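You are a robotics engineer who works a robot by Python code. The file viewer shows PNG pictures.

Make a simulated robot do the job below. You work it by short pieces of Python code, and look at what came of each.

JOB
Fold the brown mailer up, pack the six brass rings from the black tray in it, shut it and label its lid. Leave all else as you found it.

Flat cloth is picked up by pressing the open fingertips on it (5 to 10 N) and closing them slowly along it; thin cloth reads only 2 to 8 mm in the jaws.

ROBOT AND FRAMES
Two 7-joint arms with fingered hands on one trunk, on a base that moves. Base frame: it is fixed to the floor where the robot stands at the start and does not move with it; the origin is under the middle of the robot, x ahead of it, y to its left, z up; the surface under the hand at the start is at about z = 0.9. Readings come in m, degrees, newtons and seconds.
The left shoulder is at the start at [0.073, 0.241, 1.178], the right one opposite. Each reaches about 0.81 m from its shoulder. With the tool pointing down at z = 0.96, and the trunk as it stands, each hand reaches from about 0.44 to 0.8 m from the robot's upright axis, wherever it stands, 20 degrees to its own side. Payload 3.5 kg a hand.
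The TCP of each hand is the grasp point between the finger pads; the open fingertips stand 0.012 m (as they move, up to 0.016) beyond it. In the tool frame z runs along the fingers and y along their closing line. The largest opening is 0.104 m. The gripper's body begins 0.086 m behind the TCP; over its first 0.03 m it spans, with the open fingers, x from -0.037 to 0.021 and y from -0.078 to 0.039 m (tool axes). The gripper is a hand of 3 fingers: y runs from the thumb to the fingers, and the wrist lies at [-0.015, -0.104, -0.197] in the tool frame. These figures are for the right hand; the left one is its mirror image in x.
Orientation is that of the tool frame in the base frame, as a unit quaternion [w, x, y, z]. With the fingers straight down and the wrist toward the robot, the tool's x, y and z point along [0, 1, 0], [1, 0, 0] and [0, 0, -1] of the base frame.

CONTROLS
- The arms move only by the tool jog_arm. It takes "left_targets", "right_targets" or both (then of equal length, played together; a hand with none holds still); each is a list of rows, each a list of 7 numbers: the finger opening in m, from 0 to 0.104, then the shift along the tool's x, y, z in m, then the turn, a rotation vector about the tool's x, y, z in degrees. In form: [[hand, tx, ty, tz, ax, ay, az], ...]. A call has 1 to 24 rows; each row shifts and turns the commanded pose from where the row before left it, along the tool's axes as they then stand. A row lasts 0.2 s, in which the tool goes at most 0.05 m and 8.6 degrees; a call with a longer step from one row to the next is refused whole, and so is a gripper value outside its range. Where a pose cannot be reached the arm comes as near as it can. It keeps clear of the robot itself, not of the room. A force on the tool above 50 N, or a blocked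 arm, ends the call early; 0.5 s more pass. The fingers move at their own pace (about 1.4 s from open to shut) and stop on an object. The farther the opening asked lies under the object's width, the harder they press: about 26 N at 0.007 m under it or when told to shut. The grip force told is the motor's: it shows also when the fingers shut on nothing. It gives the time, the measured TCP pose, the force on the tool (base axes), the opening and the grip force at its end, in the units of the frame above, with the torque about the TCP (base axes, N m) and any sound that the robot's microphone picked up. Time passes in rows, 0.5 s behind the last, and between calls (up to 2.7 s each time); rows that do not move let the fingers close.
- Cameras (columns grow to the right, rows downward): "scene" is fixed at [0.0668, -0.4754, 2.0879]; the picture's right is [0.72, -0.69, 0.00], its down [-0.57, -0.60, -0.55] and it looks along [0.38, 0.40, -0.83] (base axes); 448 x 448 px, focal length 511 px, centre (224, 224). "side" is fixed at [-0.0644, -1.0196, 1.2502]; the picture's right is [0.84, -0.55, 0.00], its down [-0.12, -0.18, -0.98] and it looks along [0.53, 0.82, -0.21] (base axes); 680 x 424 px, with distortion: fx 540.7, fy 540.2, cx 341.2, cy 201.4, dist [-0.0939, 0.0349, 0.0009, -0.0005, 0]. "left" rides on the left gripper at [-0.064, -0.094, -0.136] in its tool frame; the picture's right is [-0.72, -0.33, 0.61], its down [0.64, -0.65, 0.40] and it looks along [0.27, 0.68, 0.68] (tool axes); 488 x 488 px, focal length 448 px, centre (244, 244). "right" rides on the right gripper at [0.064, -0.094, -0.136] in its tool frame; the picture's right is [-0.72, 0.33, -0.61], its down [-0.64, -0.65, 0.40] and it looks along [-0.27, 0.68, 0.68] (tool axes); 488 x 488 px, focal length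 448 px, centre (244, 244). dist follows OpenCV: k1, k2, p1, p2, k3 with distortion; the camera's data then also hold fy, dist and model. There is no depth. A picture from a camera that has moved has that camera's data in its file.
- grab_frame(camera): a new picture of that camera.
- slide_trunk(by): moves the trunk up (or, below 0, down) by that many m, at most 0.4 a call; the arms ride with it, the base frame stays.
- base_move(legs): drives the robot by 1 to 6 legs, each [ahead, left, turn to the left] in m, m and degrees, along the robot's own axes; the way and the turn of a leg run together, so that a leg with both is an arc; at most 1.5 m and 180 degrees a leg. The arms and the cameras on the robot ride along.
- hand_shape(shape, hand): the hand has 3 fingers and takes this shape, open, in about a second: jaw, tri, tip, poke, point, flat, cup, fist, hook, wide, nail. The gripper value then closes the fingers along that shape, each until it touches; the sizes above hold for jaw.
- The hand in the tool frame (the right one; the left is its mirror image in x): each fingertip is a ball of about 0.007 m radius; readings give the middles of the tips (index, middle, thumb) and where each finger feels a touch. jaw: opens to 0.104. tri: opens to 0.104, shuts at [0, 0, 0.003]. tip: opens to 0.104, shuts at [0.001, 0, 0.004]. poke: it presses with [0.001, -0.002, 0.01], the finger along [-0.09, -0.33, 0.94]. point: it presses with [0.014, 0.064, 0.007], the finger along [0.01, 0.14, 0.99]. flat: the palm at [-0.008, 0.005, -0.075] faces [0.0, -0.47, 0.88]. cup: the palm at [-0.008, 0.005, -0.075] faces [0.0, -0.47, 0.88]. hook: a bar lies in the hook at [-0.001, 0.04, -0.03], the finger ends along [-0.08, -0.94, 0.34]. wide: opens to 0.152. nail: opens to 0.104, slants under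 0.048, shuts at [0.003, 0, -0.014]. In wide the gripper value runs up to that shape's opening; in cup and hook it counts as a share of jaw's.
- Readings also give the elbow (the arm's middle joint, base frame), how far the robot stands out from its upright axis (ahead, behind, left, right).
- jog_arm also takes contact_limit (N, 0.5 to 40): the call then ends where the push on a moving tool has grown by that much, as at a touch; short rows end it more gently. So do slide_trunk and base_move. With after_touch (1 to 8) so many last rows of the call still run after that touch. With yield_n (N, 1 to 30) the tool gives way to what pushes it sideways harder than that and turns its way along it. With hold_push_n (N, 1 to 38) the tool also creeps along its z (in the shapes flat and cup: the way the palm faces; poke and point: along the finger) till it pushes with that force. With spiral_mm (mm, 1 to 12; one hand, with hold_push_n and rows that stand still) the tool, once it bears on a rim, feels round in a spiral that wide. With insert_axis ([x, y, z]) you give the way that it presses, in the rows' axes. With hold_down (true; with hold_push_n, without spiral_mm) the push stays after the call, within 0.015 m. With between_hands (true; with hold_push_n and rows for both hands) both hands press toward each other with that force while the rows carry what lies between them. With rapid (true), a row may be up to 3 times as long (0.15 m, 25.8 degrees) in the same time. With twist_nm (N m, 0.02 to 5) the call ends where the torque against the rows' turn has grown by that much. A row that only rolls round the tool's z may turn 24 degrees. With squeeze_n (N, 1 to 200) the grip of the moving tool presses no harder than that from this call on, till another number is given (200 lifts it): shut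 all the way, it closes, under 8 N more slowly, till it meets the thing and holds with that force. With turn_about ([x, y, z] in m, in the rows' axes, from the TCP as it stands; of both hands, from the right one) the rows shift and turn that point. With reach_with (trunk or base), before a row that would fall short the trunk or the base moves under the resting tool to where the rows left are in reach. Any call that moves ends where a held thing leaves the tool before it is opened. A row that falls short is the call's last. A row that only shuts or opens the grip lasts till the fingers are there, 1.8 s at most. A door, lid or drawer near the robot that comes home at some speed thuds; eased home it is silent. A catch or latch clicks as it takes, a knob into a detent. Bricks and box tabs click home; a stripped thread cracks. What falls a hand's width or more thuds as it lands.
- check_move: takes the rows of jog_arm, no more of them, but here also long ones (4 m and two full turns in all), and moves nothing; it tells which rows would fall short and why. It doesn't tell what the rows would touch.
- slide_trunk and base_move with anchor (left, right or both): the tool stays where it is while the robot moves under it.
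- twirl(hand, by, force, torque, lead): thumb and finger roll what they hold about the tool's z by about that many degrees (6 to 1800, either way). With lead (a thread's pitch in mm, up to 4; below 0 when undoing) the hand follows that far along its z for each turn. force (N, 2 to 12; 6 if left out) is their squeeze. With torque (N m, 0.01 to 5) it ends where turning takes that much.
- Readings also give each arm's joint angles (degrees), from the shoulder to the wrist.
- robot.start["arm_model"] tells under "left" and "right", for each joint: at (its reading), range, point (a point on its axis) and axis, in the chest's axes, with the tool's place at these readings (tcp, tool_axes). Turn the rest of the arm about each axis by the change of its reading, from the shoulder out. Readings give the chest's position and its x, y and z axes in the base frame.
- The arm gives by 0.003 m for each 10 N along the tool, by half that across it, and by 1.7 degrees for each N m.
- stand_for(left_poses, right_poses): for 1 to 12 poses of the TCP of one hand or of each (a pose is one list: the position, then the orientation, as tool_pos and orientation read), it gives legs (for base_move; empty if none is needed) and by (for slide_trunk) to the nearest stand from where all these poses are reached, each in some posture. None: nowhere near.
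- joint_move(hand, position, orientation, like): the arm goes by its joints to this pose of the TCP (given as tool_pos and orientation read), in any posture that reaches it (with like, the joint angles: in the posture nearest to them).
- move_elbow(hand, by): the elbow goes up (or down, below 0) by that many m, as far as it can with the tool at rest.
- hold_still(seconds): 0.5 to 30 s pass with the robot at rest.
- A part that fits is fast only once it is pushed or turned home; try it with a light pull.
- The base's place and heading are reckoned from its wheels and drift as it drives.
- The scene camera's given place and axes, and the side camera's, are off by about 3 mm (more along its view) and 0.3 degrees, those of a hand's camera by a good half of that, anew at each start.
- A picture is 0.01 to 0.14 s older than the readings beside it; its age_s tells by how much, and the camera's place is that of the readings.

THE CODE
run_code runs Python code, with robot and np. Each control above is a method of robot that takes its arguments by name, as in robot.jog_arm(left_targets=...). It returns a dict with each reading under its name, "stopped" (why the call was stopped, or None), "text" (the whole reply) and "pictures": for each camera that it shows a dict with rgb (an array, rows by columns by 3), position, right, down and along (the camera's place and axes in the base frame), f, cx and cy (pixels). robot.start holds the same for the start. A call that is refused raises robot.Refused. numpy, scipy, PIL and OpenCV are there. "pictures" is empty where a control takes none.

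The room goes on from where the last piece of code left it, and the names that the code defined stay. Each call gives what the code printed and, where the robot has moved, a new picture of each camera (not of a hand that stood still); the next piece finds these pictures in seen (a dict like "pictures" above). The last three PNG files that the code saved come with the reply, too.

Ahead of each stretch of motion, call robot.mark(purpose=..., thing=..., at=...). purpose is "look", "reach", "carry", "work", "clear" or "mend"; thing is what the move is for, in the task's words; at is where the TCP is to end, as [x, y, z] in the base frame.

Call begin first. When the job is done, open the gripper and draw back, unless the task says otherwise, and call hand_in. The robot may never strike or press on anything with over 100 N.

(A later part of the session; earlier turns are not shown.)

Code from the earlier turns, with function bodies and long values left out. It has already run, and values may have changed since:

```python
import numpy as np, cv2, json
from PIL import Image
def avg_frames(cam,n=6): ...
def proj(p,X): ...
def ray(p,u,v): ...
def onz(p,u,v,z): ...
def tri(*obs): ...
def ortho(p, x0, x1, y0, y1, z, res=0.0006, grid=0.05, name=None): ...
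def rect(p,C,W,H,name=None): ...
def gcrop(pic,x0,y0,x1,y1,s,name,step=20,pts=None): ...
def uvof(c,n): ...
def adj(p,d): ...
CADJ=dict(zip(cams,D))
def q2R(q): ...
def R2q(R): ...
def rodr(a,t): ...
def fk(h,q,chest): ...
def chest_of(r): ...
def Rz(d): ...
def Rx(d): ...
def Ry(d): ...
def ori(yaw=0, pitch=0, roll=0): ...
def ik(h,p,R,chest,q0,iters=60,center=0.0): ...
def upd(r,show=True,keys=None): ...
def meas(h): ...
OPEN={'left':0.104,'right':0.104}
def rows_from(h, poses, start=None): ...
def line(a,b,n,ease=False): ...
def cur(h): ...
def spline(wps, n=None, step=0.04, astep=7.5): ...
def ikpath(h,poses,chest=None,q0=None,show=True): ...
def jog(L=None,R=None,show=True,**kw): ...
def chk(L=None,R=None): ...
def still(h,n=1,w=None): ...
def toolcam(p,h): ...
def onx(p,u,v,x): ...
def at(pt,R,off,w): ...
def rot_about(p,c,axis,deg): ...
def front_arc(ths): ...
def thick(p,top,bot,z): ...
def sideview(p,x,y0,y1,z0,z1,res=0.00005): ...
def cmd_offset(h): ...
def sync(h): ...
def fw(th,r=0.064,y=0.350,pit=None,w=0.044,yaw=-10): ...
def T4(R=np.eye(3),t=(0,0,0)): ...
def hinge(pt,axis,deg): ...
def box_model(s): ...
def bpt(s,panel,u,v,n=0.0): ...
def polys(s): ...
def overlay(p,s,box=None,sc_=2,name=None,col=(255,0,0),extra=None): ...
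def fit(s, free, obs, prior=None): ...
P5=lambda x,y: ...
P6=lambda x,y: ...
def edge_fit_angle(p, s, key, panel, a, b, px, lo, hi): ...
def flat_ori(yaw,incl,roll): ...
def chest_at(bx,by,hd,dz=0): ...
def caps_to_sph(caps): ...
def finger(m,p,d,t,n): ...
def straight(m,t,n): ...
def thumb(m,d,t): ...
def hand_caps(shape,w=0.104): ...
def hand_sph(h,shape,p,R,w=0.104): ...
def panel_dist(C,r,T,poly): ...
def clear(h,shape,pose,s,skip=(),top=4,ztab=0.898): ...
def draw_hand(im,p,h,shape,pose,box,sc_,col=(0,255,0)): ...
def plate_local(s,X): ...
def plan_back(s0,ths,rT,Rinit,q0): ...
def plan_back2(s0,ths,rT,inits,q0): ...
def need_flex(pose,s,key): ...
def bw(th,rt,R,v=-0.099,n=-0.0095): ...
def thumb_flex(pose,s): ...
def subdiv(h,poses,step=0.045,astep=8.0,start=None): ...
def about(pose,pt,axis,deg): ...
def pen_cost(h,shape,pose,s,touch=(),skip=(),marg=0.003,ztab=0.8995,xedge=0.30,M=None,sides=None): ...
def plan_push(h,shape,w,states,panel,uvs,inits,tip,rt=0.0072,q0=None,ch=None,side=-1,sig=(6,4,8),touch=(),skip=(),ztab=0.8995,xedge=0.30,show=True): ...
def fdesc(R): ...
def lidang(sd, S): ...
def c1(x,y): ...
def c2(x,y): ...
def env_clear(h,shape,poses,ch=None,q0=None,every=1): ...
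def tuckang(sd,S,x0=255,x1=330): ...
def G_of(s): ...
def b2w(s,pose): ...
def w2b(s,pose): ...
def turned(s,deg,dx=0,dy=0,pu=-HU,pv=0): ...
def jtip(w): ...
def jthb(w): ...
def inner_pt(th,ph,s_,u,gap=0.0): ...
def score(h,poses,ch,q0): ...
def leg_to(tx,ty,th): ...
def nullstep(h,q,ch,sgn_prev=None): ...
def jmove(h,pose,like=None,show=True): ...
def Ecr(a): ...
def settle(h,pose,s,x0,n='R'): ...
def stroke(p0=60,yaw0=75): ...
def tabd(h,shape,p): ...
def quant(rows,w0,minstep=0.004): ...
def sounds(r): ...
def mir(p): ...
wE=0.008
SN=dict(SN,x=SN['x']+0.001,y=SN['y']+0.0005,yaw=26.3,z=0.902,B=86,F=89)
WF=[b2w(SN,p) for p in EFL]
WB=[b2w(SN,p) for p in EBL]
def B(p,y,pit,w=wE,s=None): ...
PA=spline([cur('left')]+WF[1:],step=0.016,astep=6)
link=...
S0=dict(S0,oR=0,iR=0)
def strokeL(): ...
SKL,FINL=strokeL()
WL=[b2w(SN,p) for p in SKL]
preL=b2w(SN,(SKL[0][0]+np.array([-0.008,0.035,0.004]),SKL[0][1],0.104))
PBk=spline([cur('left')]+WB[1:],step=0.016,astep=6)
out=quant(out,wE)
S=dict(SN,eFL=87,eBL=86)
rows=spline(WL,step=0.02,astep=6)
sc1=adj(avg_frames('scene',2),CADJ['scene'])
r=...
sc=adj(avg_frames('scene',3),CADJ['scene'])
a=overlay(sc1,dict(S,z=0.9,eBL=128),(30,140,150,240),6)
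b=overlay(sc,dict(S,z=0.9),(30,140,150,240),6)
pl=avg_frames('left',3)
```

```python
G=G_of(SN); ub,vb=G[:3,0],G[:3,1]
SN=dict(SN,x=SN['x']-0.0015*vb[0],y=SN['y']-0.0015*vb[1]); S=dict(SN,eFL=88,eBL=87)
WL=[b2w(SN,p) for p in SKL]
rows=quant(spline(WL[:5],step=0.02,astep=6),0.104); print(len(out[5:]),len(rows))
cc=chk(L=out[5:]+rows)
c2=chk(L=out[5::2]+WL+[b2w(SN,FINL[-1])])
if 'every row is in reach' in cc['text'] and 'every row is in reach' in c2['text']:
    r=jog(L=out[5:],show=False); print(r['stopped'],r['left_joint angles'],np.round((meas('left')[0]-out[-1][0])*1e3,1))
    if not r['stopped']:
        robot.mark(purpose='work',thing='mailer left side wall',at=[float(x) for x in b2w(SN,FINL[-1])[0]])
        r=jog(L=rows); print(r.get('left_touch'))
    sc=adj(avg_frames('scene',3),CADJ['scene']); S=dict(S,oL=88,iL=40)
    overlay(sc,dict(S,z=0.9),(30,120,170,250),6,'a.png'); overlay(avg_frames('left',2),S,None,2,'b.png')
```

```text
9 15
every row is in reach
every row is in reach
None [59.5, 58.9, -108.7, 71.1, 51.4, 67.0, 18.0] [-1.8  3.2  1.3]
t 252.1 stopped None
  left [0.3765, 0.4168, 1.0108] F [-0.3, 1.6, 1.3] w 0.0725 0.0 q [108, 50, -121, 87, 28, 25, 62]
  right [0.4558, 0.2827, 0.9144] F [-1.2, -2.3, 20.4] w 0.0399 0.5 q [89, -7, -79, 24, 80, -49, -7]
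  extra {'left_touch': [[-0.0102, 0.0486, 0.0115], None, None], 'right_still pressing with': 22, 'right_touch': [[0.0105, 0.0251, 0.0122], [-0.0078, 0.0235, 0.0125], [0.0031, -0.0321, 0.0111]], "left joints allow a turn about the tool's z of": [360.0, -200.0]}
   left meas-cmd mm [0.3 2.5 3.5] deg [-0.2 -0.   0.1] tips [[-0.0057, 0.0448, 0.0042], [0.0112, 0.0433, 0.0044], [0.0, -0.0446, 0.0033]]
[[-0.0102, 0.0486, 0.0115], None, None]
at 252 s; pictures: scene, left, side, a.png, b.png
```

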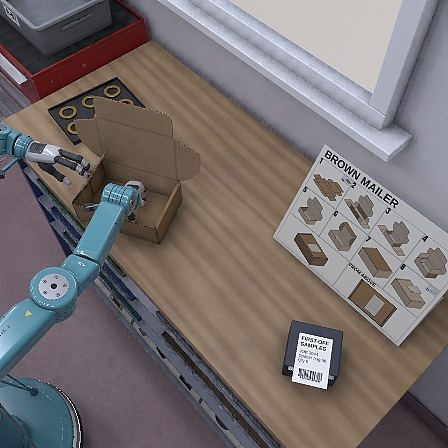

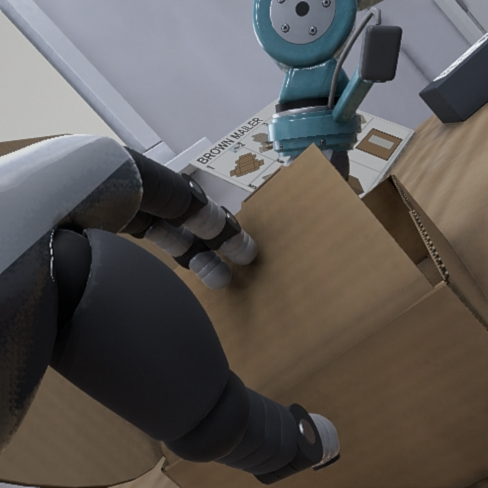

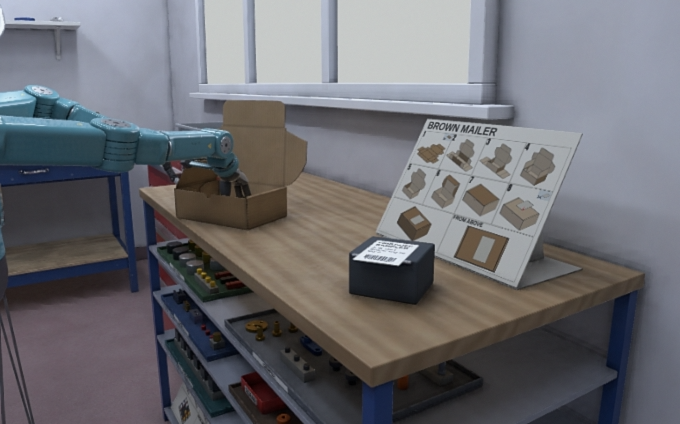

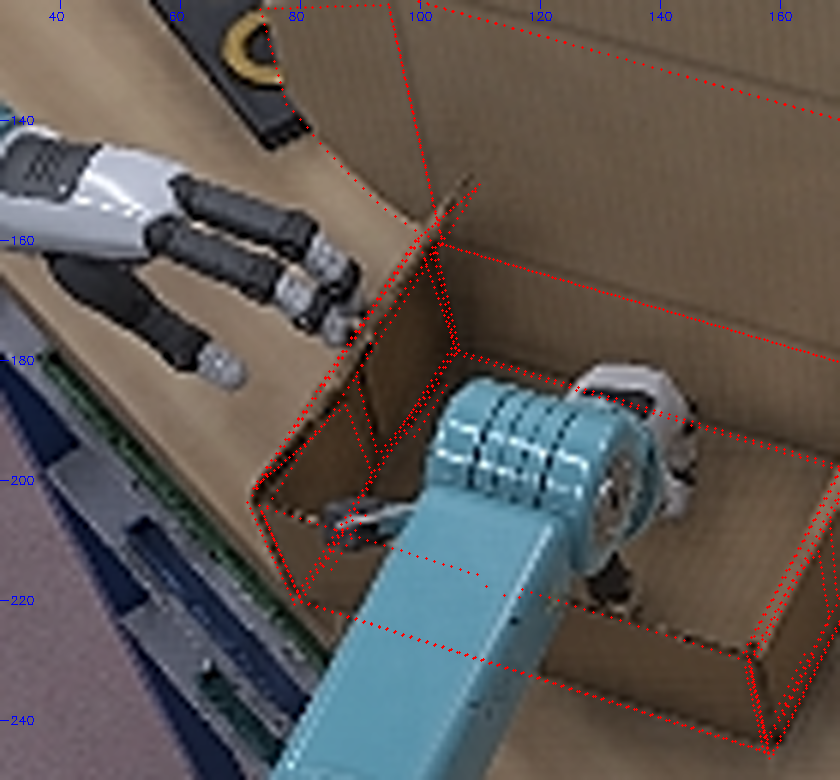

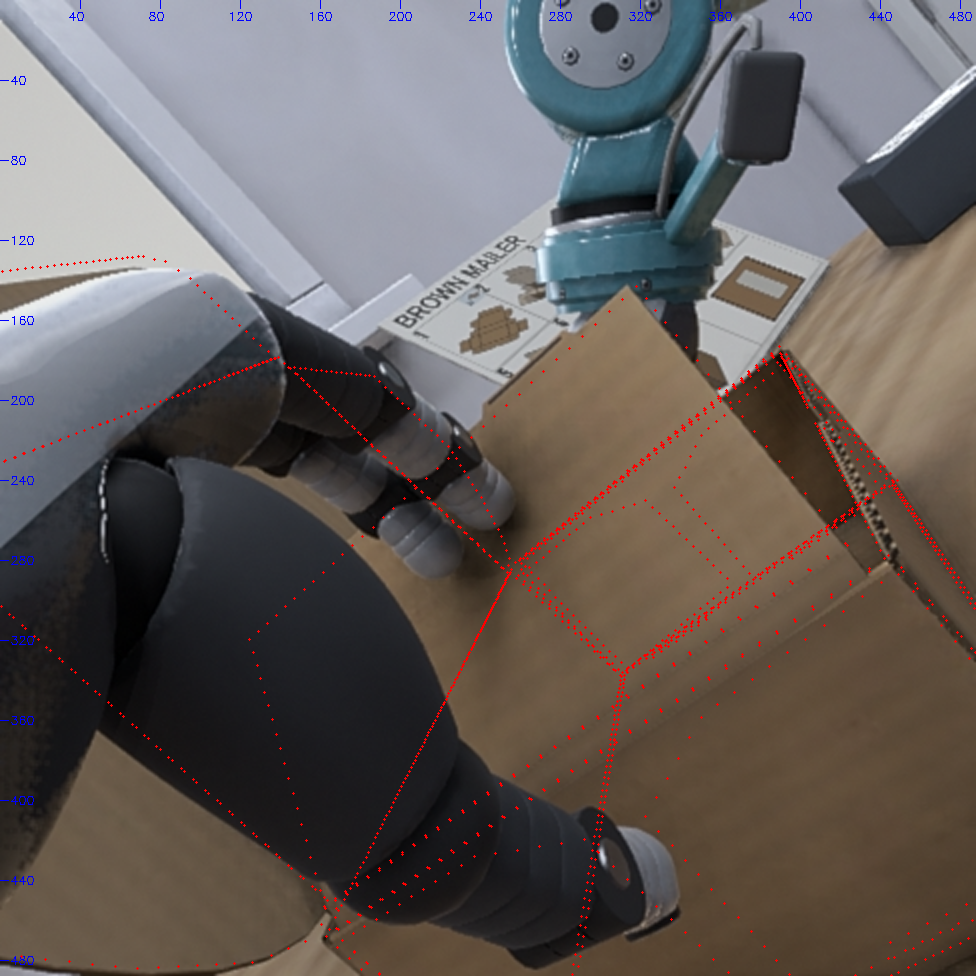

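```python
off=np.array([0,0,-0.002])
rows2=quant(spline([cur('left')]+[(p[0]+off,p[1],p[2]) for p in WL[5:9]],step=0.012,astep=5),OPEN['left']); print(len(rows2),[round(p[2],3) for p in rows2])
cc=chk(L=rows2+[b2w(SN,p) for p in FINL])
r=jog(L=rows2); print(r.get('left_touch'),r['left_wrist_force'])
p,R=meas('left'); G=G_of(SN)
for t in r.get('left_touch') or []:
    if t: print(np.round(G[:3,:3].T@(p+R@np.array(t)-G[:3,3]),4))
S=dict(S,oL=90,iL=143)
overlay(avg_frames('left',2),S,None,2,'a.png'); overlay(avg_frames('right',2),S,(0,0,300,250),3,'b.png')
```

```text
9 [0.072, 0.072, 0.072, 0.064, 0.064, 0.059, 0.059, 0.051, 0.044]
every row is in reach
t 254.7 stopped None
  left [0.3969, 0.3918, 0.935] F [-0.8, 0.5, 1.5] w 0.0441 7.7 q [115, 22, -141, 63, -3, 35, 106]
  right [0.4558, 0.2826, 0.9143] F [-0.5, -0.9, 23.9] w 0.0402 0.5 q [89, -7, -80, 24, 81, -49, -8]
  extra {'left_touch': [[-0.0058, 0.0238, 0.0068], None, [-0.0009, -0.0216, 0.0032]], 'right_still pressing with': 22, 'right_touch': [[0.0101, 0.025, 0.0121], [-0.0099, 0.0238, 0.0125], [0.004, -0.031, 0.011]], "left joints allow a turn about the tool's z of": [30.0, -20.0]}
   left meas-cmd mm [-0.6  2.1  2.5] deg [ 0.2 -0.  -0.4] tips [[-0.0059, 0.0291, 0.004], [0.0104, 0.0301, 0.003], [-0.0007, -0.0279, 0.0028]]
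[[-0.0058, 0.0238, 0.0068], None, [-0.0009, -0.0216, 0.0032]] [-0.8, 0.5, 1.5]
[-0.0156  0.0795  0.029 ]
[-0.0104  0.125   0.0273]
at 255 s; pictures: scene, left, side, a.png, b.png
```

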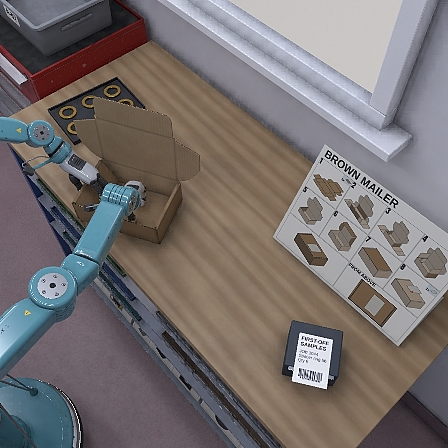

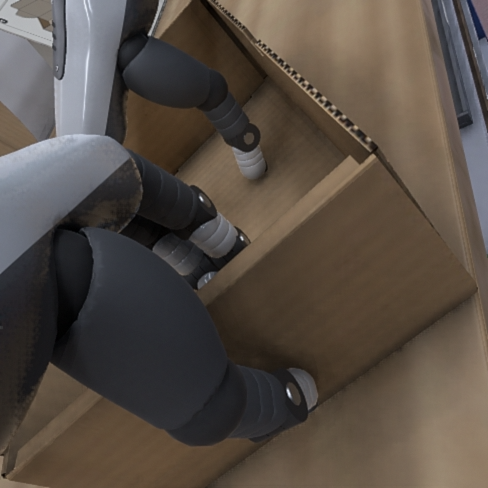

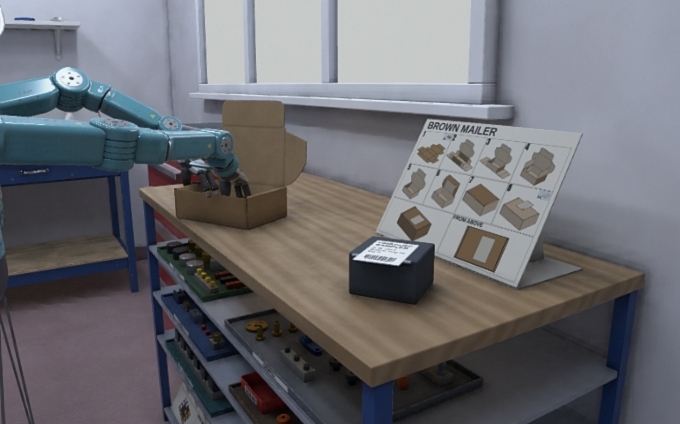

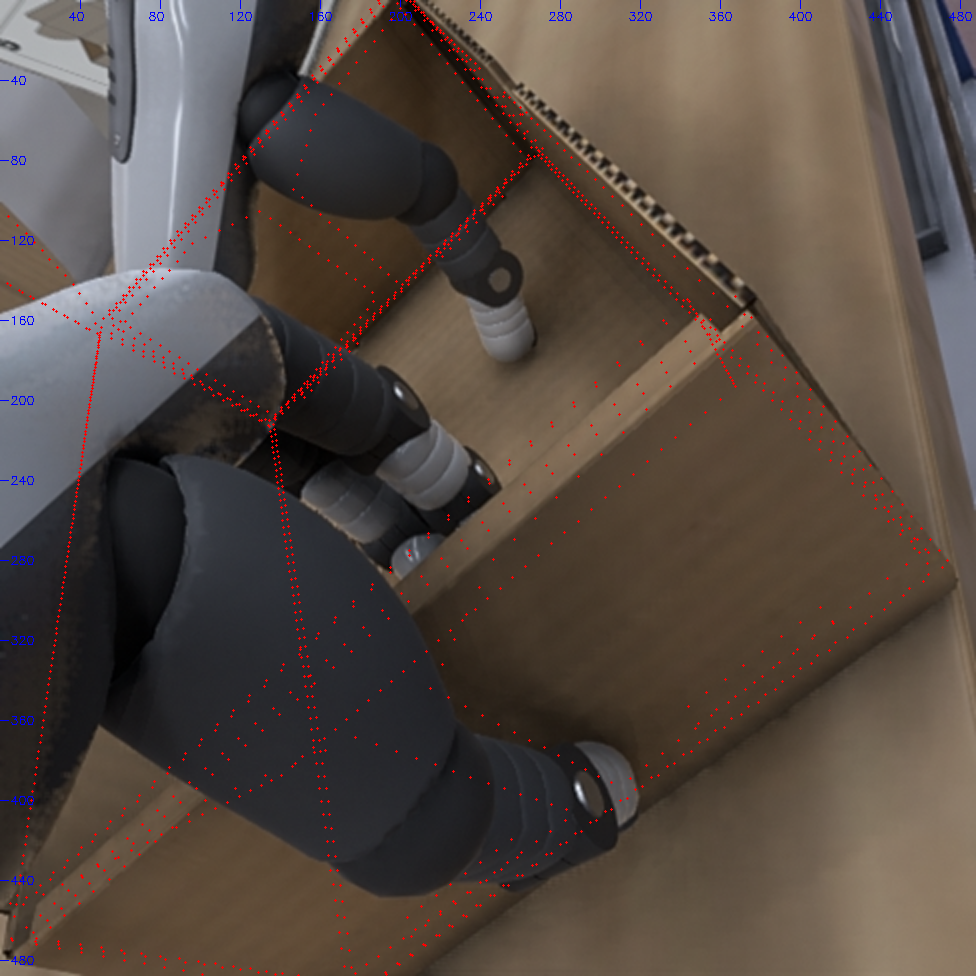

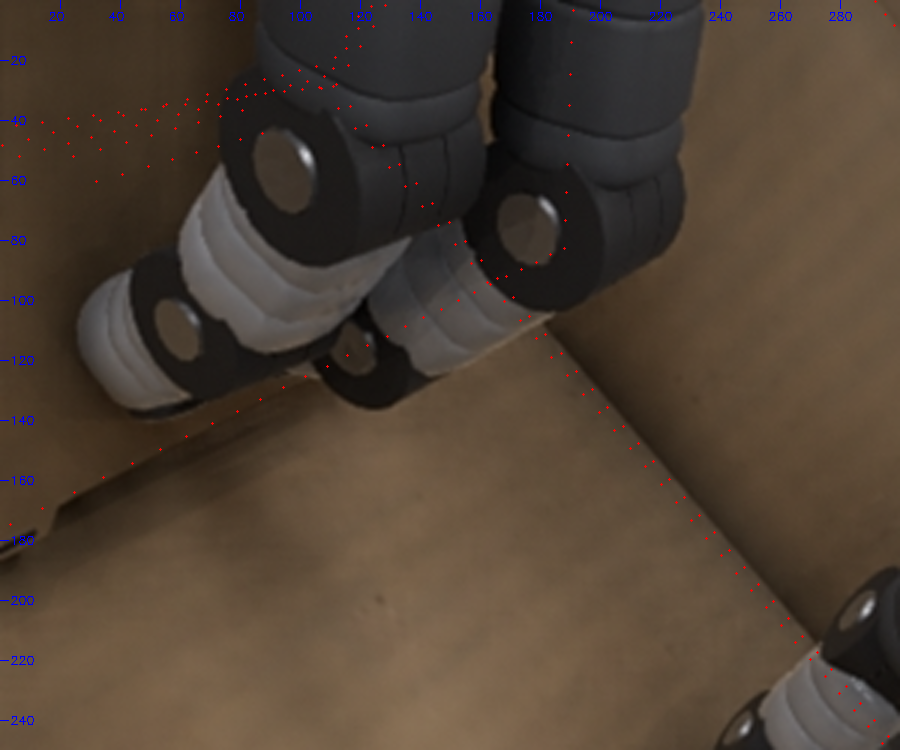

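```python
G=G_of(SN); ub,vb=G[:3,0],G[:3,1]
F2=[b2w(SN,p) for p in FINL]; F2=[(p[0]+0.0008*vb+np.array([0,0,-0.0005]),p[1],p[2]) for p in F2]
P=[];prev=cur('left')
for p in F2:
    P+=[(a,b,p[2]) for a,b,_ in line(prev,p,2)]; prev=p
r=jog(L=P+[P[-1]]*2); print(r.get('left_touch'),r['left_mean force'],sounds(r))
overlay(avg_frames('right',2),dict(S,iL=180),(0,0,300,250),3,'b.png')
```

```text
t 258.4 stopped None
  left [0.3863, 0.4083, 0.9344] F [0.6, -3.5, 1.4] w 0.0139 26.0 q [103, 38, -120, 72, -9, 31, 95]
  right [0.4553, 0.284, 0.9157] F [-1.3, -0.7, 21.5] w 0.0386 1.0 q [89, -8, -78, 22, 80, -50, -8]
  extra {'left_mean force': [2.34, -3.17, 0.43], 'left_touch': [[-0.0049, 0.0096, 0.0021], [0.0099, 0.0086, 0.0009], [-0.0003, -0.0053, 0.0027]], 'right_mean force': [-1.84, -0.26, 21.6], 'right_still pressing with': 22, 'right_touch': [[0.0101, 0.0253, 0.0119], [-0.0091, 0.0248, 0.012], [0.0029, -0.0322, 0.0119]], "left joints allow a turn about the tool's z of": [40.0, -190.0]}
   left meas-cmd mm [-2.  -0.  -0.2] deg [ 0.2  0.1 -0.4] tips [[-0.0056, 0.0129, 0.0027], [0.0104, 0.0142, 0.0029], [0.0002, -0.0103, 0.0012]]
[[-0.0049, 0.0096, 0.0021], [0.0099, 0.0086, 0.0009], [-0.0003, -0.0053, 0.0027]] [2.34, -3.17, 0.43] {}
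at 259 s; pictures: scene, left, side, b.png
```

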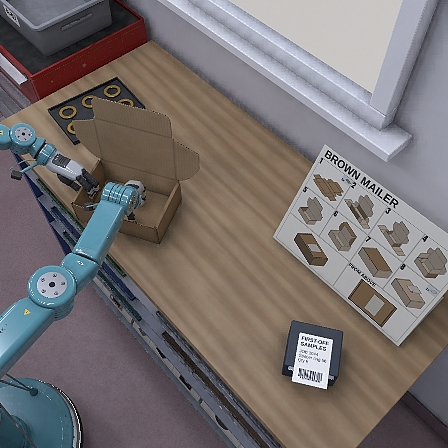

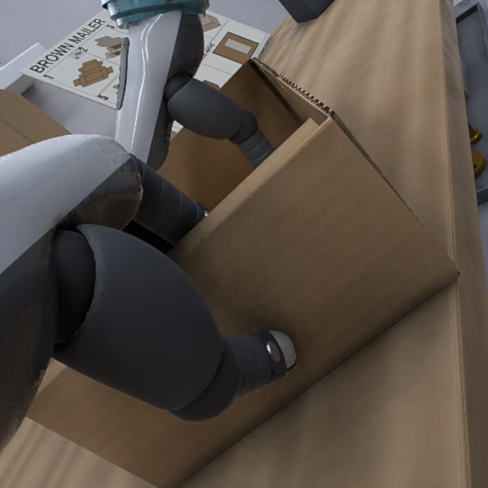

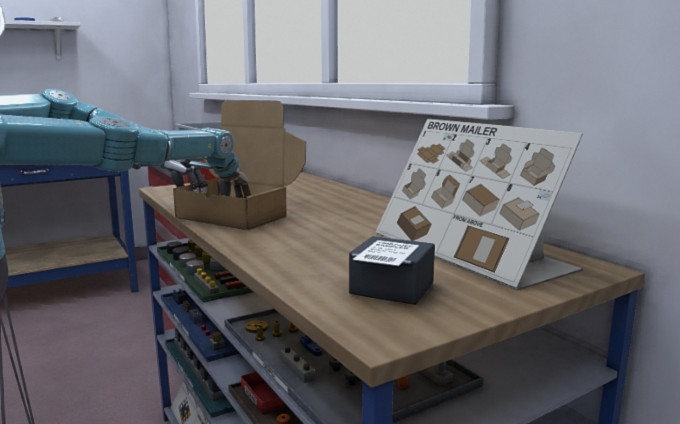

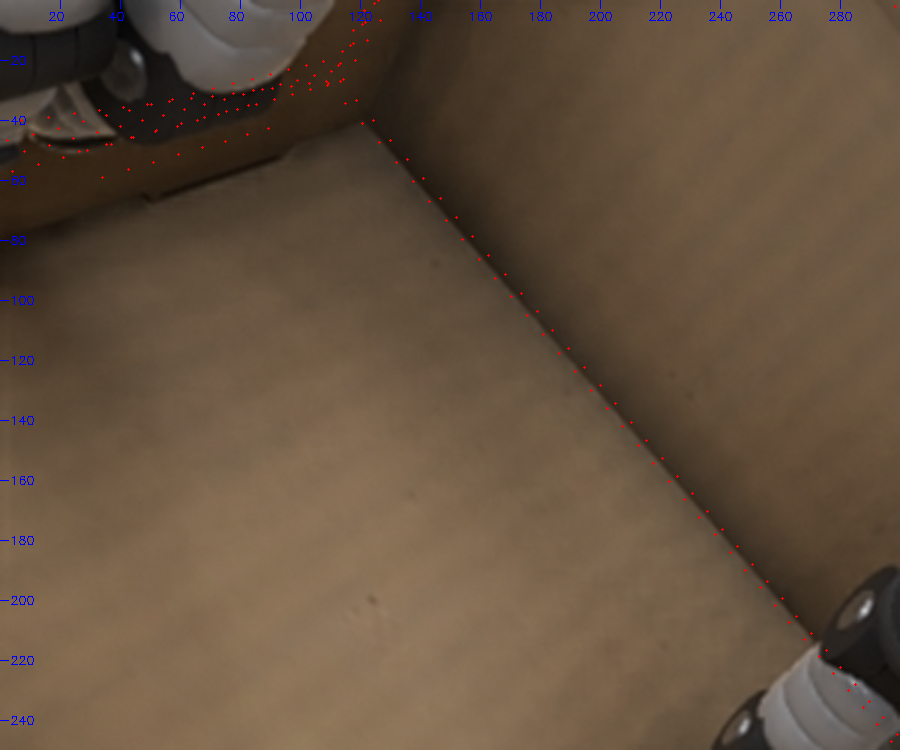

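```python
c=cur('left'); tp=c[0]+0.007*vb-np.array([0,0,0.004])
q=about(c,tp,ub,-4); q=(q[0]-0.002*vb+np.array([0,0,0.004]),q[1],0.0); print(np.degrees(np.arcsin(q[1][2,1])))
r=jog(L=line(c,q,5)+[q]*3); print(r.get('left_touch'),r['left_mean force'],sounds(r))
overlay(avg_frames('right',2),dict(S,iL=180),(0,0,200,130),4,'b.png')
```

```text
26.000000000000004
t 260.4 stopped None
  left [0.3889, 0.4077, 0.935] F [0.4, -0.5, -5.4] w 0.01 25.9 q [100, 40, -116, 72, -7, 31, 92]
  right [0.4569, 0.2843, 0.9147] F [-1.5, -0.5, 22.1] w 0.0386 0.1 q [89, -8, -78, 22, 80, -49, -8]
  extra {'left_mean force': [0.14, -1.32, -4.95], 'left_touch': [[-0.0075, 0.023, -0.0377], [0.0108, 0.0045, 0.0002], [0.0006, -0.0073, 0.0045]], 'right_mean force': [-1.41, -0.33, 22.16], 'right_still pressing with': 22, 'right_touch': [[0.0104, 0.0253, 0.0116], [-0.0083, 0.0235, 0.0119], [0.0044, -0.0313, 0.012]], "left joints allow a turn about the tool's z of": [50.0, -200.0]}
   left meas-cmd mm [-0.2  0.9 -4.1] deg [1.  0.3 0.1] tips [[-0.0046, 0.0087, 0.0028], [0.0095, 0.0103, 0.0015], [0.0001, -0.0102, 0.0026]]
[[-0.0075, 0.023, -0.0377], [0.0108, 0.0045, 0.0002], [0.0006, -0.0073, 0.0045]] [0.14, -1.32, -4.95] {}
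at 260 s; pictures: scene, left, side, b.png
```

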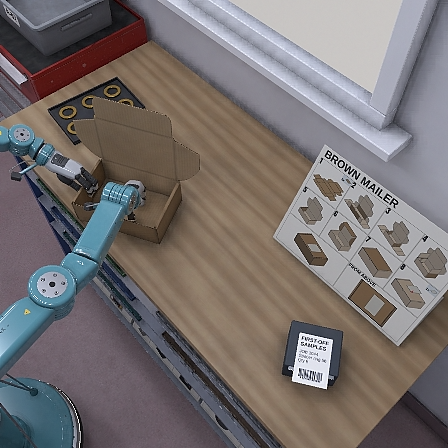

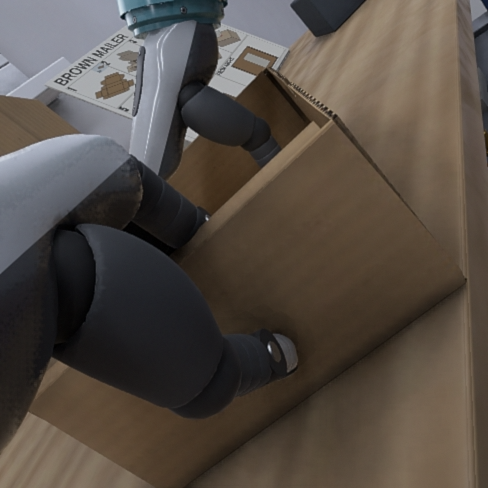

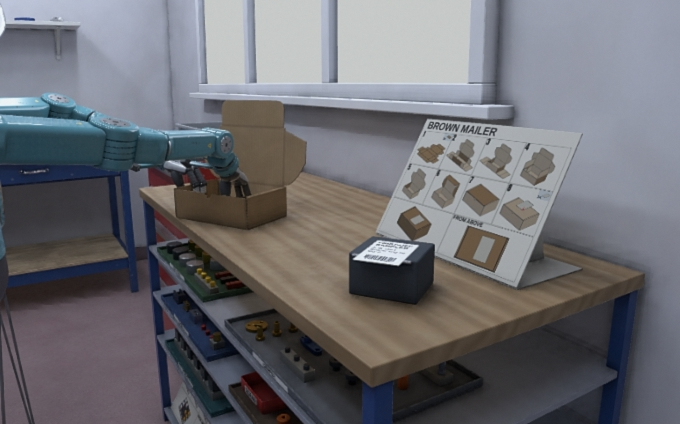

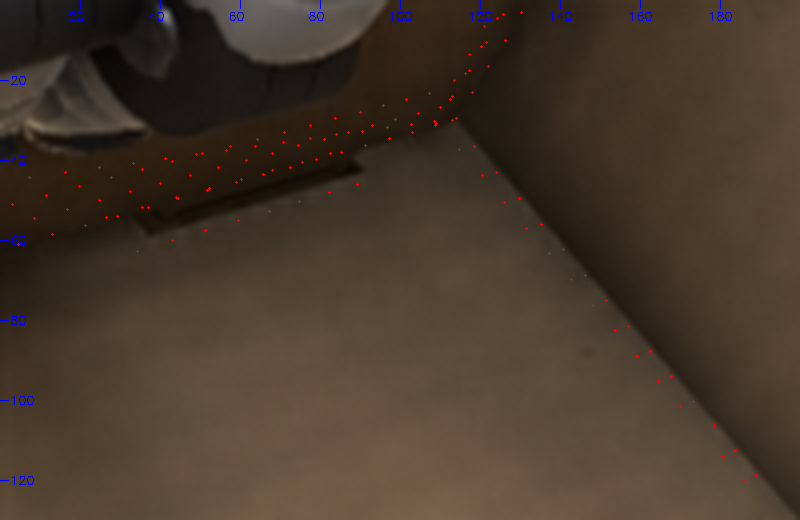

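```python
c=cur('left'); tp=c[0]+0.005*vb-np.array([0,0,0.004])
q=about(c,tp,ub,14); q=(q[0]+np.array([0,0,-0.007]),q[1],0.0)
r=jog(L=line(c,q,4)+[(q[0],q[1],0.0165)]*1); print(r.get('left_touch'),r['left_wrist_force'],sounds(r))
overlay(avg_frames('right',2),dict(S,iL=180),(0,0,200,130),4,'b.png')
```

```text
t 263.0 stopped None
  left [0.3887, 0.4072, 0.9319] F [0.9, 0.4, 0.1] w 0.0157 0.1 q [110, 31, -130, 69, -12, 32, 106]
  right [0.4544, 0.2836, 0.9156] F [-1.1, -1.5, 21.2] w 0.0386 0.2 q [89, -8, -78, 22, 80, -49, -8]
  extra {'right_still pressing with': 22, 'right_touch': [[0.0097, 0.0263, 0.0121], [-0.0099, 0.0254, 0.0129], [0.0029, -0.0308, 0.0119]], "left joints allow a turn about the tool's z of": [40.0, -30.0]}
   left meas-cmd mm [-0.7  1.2  1.2] deg [ 0.2 -0.3 -0.2] tips [[-0.0049, 0.0142, 0.0037], [0.0114, 0.0134, 0.0044], [-0.0002, -0.0156, 0.0033]]
None [0.9, 0.4, 0.1] {}
at 263 s; pictures: scene, left, side, b.png
```

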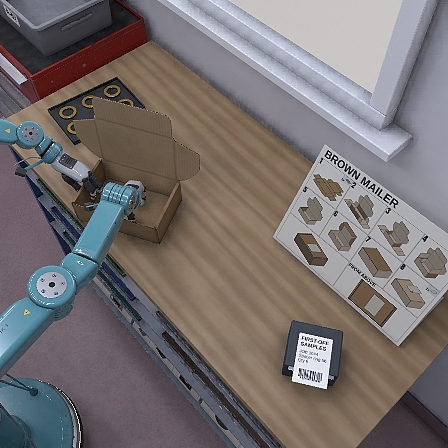

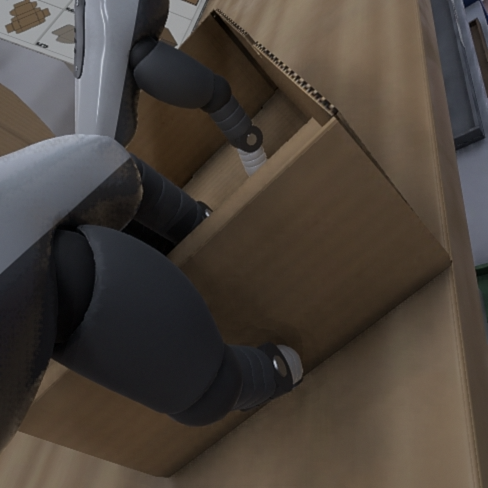

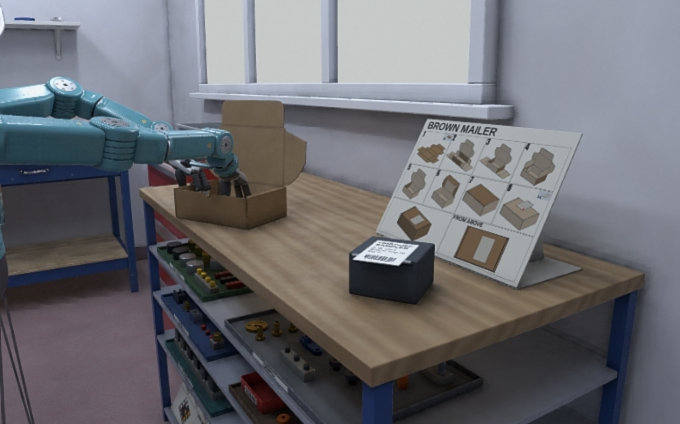

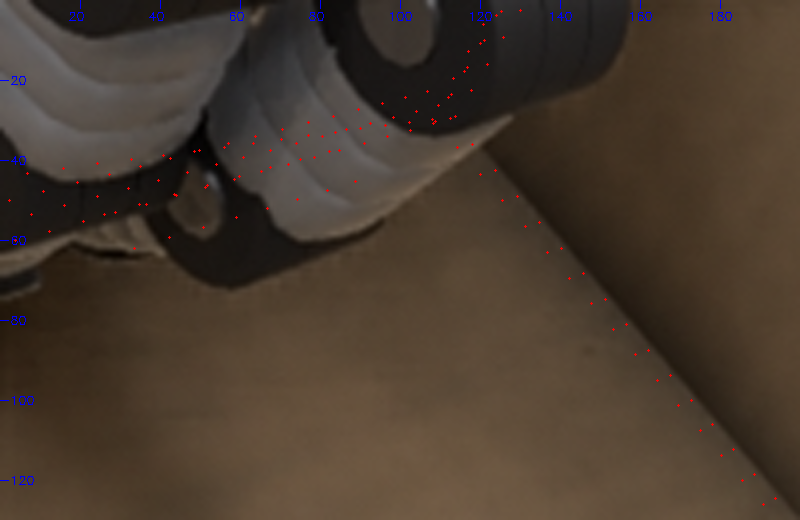

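```python
r=upd(robot.hold_still(seconds=1.0),False); print(sounds(r),r.get('left_touch'),r['left_gripper_width'])
pl=avg_frames('left',4); pr=avg_frames('right',4)
overlay(pl,dict(S,iL=180),(240,60,400,220),6,'a.png'); Image.fromarray(pr['rgb'].astype(np.uint8)).resize((976,976)).save('b.png')
```

```text
{} None 0.017
at 264 s; pictures: scene, side, a.png, b.png
```

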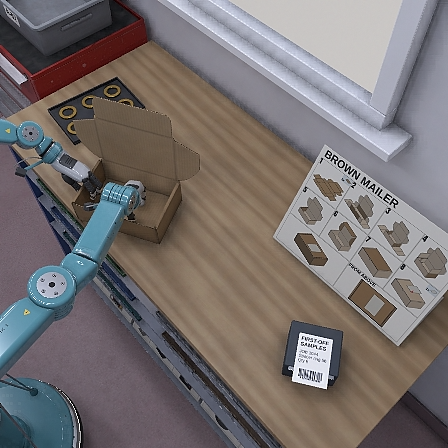

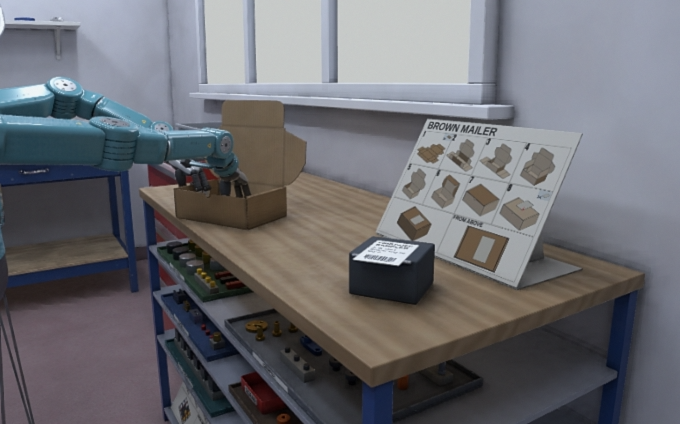

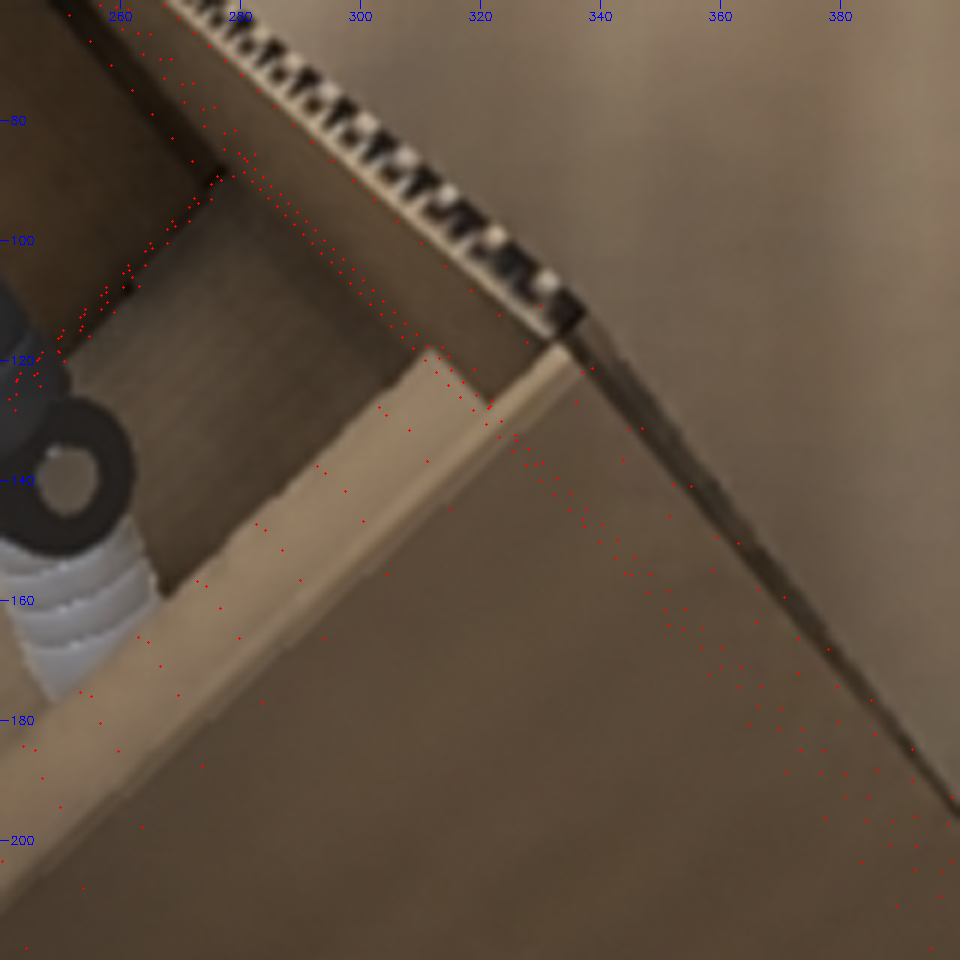

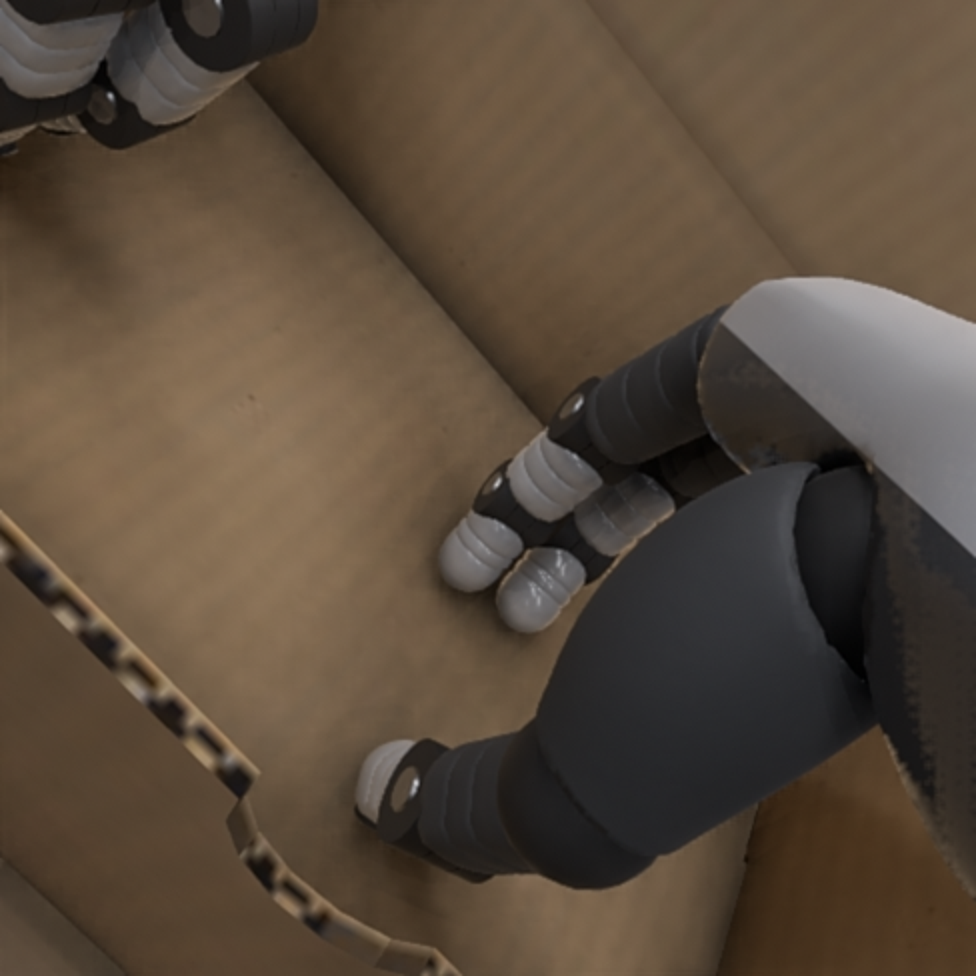

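```python
c=cur('left')
upL=b2w(SN,(np.array([-0.010,0.119,0.104]),ori(-90,8),0.03))
robot.mark(purpose='clear',thing='mailer left side wall',at=[float(x) for x in upL[0]])
r=jog(L=[(p[0],p[1],0.03) for p in line(c,upL,4,ease=True)]); print(sounds(r))
pr=avg_frames('right',6); pl=avg_frames('left',4)
gcrop(pr,0,0,150,100,7,'a.png'); overlay(pl,dict(S,iL=180),None,2,'b.png')
```

```text
t 265.3 stopped None
  left [0.3902, 0.4045, 1.0076] F [-0.1, 0.2, 0.5] w 0.0298 0.1 q [120, 30, -130, 69, -22, 40, 121]
  right [0.4544, 0.2835, 0.9156] F [-2.4, -0.1, 21.9] w 0.0389 0.0 q [89, -8, -78, 23, 80, -49, -8]
  extra {'right_still pressing with': 22, 'right_touch': [[0.01, 0.026, 0.0116], [-0.0093, 0.025, 0.012], [0.0032, -0.0308, 0.0121]], "left joints allow a turn about the tool's z of": [40.0, -20.0]}
   left meas-cmd mm [ 0.4 -0.7  1.6] deg [ 0.3 -0.1 -0.2] tips [[-0.0061, 0.0226, 0.0043], [0.0107, 0.0219, 0.0036], [-0.0001, -0.0227, 0.0032]]
{}
at 265 s; pictures: scene, left, side, a.png, b.png
```

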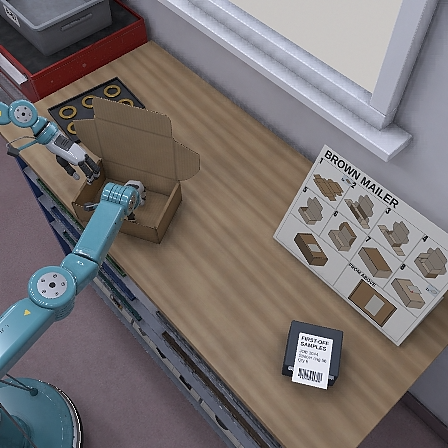

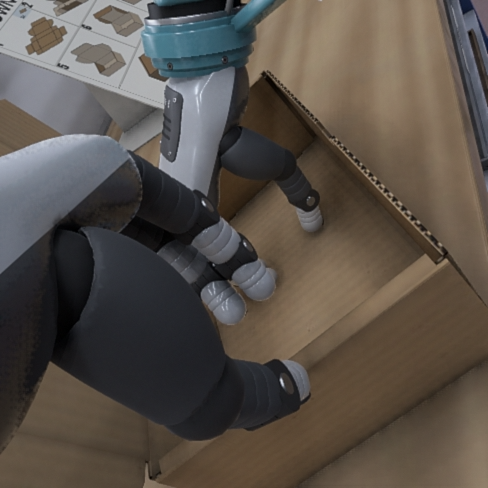

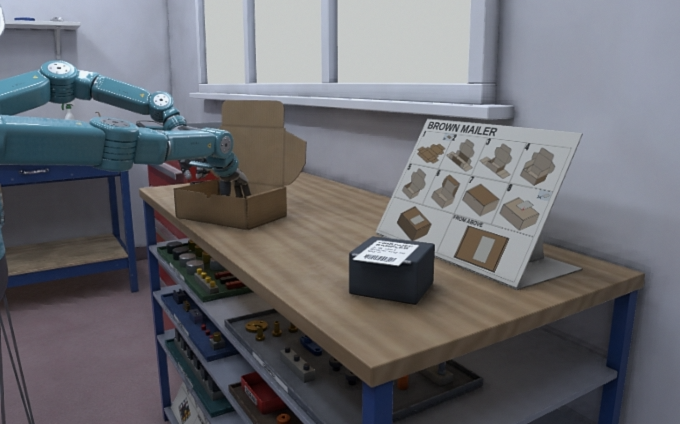

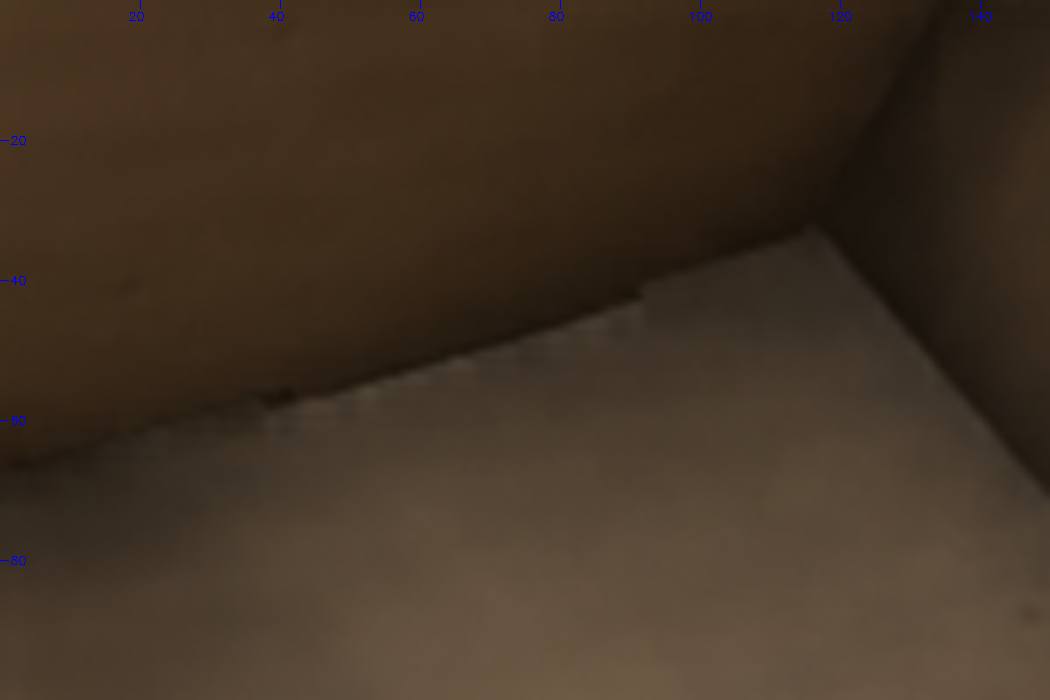

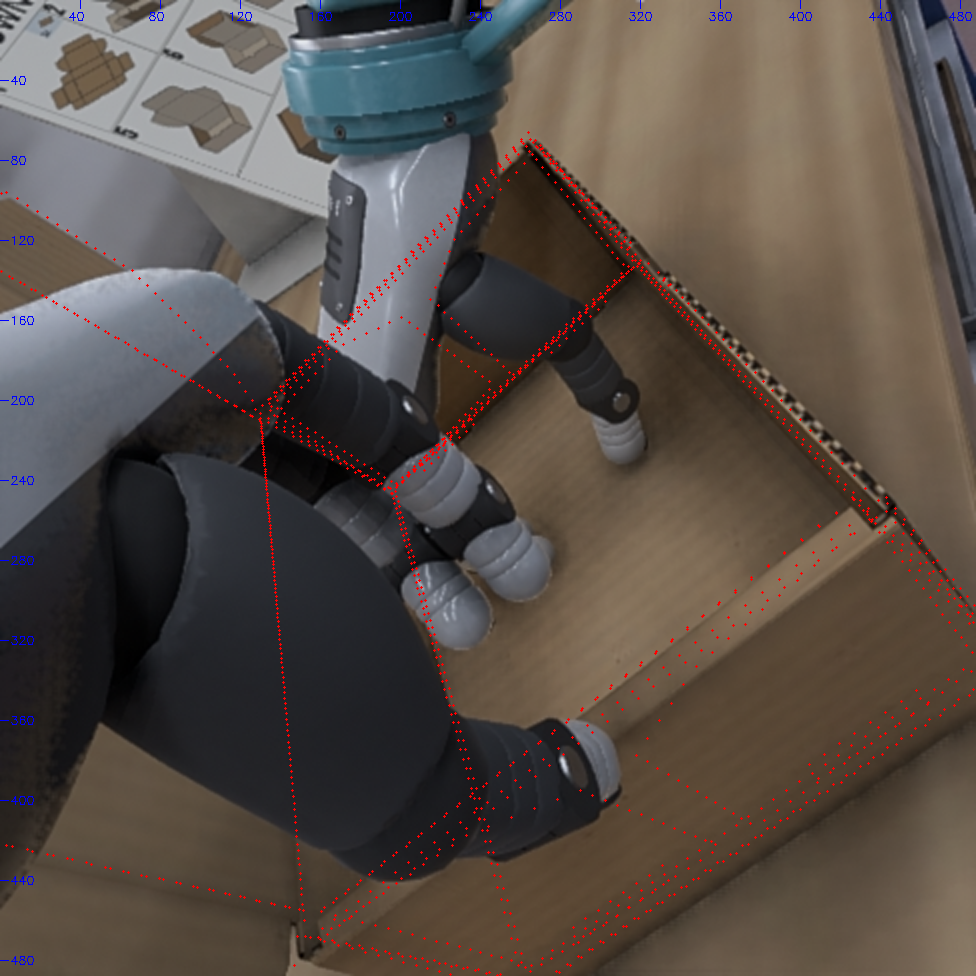

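```python
Rp=b2w(SN,(np.zeros(3),ori(-90,2),0.03))[1]
tgt=at(bpt(SN,'floor',0.0,0.1188,0.0905),Rp,jtip(0.03)*[-1,1,1],0.03)
c=cur('left')
robot.mark(purpose='work',thing='mailer left side wall',at=[float(x) for x in tgt[0]])
r=jog(L=spline([c,(tgt[0]+np.array([0,0,0.006]),tgt[1],0.03),tgt],n=4),show=False)
dn=(tgt[0]+np.array([0,0,-0.016]),tgt[1],0.03)
r=jog(L=line(tgt,dn,8),contact_limit=12); print(r.get('left_touch'),sounds(r))
p,R=meas('left'); G=G_of(SN)
for t in r.get('left_touch') or []:
    if t: print(np.round(G[:3,:3].T@(p+R@np.array(t)-G[:3,3]),4))
pr=avg_frames('right',6); gcrop(pr,0,0,150,100,7,'a.png')
```

```text
t 268.7 stopped stopped in row 8 (left hand): the force on the tool changed by as much as was asked; the commanded pose now lies on the row's line, as far along as the tool got
  left [0.3875, 0.4289, 0.993] F [-0.3, 0.0, 3.6] w 0.0288 0.1 q [118, 31, -127, 67, -31, 44, 126]
  right [0.4542, 0.2833, 0.9156] F [-1.0, 0.9, 21.6] w 0.0389 0.0 q [89, -8, -78, 23, 80, -49, -8]
  extra {'left_touch': [None, [0.0069, 0.0205, 0.0117], None], 'right_still pressing with': 22, 'right_touch': [[0.0096, 0.026, 0.0116], [-0.008, 0.0242, 0.0117], [0.003, -0.0316, 0.0122]], "left joints allow a turn about the tool's z of": [30.0, -30.0], 'heard': 'click, click', 'stopped in row 8 (left hand)': "the force on the tool changed by as much as was asked; the commanded pose now lies on the row's line, as far along as the tool got"}
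   left meas-cmd mm [ 0.6  0.7 13.3] deg [-0.3 -0.7 -0.1] tips [[-0.0057, 0.0232, 0.0046], [0.0114, 0.0224, 0.005], [-0.0001, -0.0227, 0.0032]]
   (cmd reset to measured)
[None, [0.0069, 0.0205, 0.0117], None] {'heard': 'click, click'}
[0.0054 0.1203 0.0803]
at 269 s; pictures: scene, left, side, a.png
```

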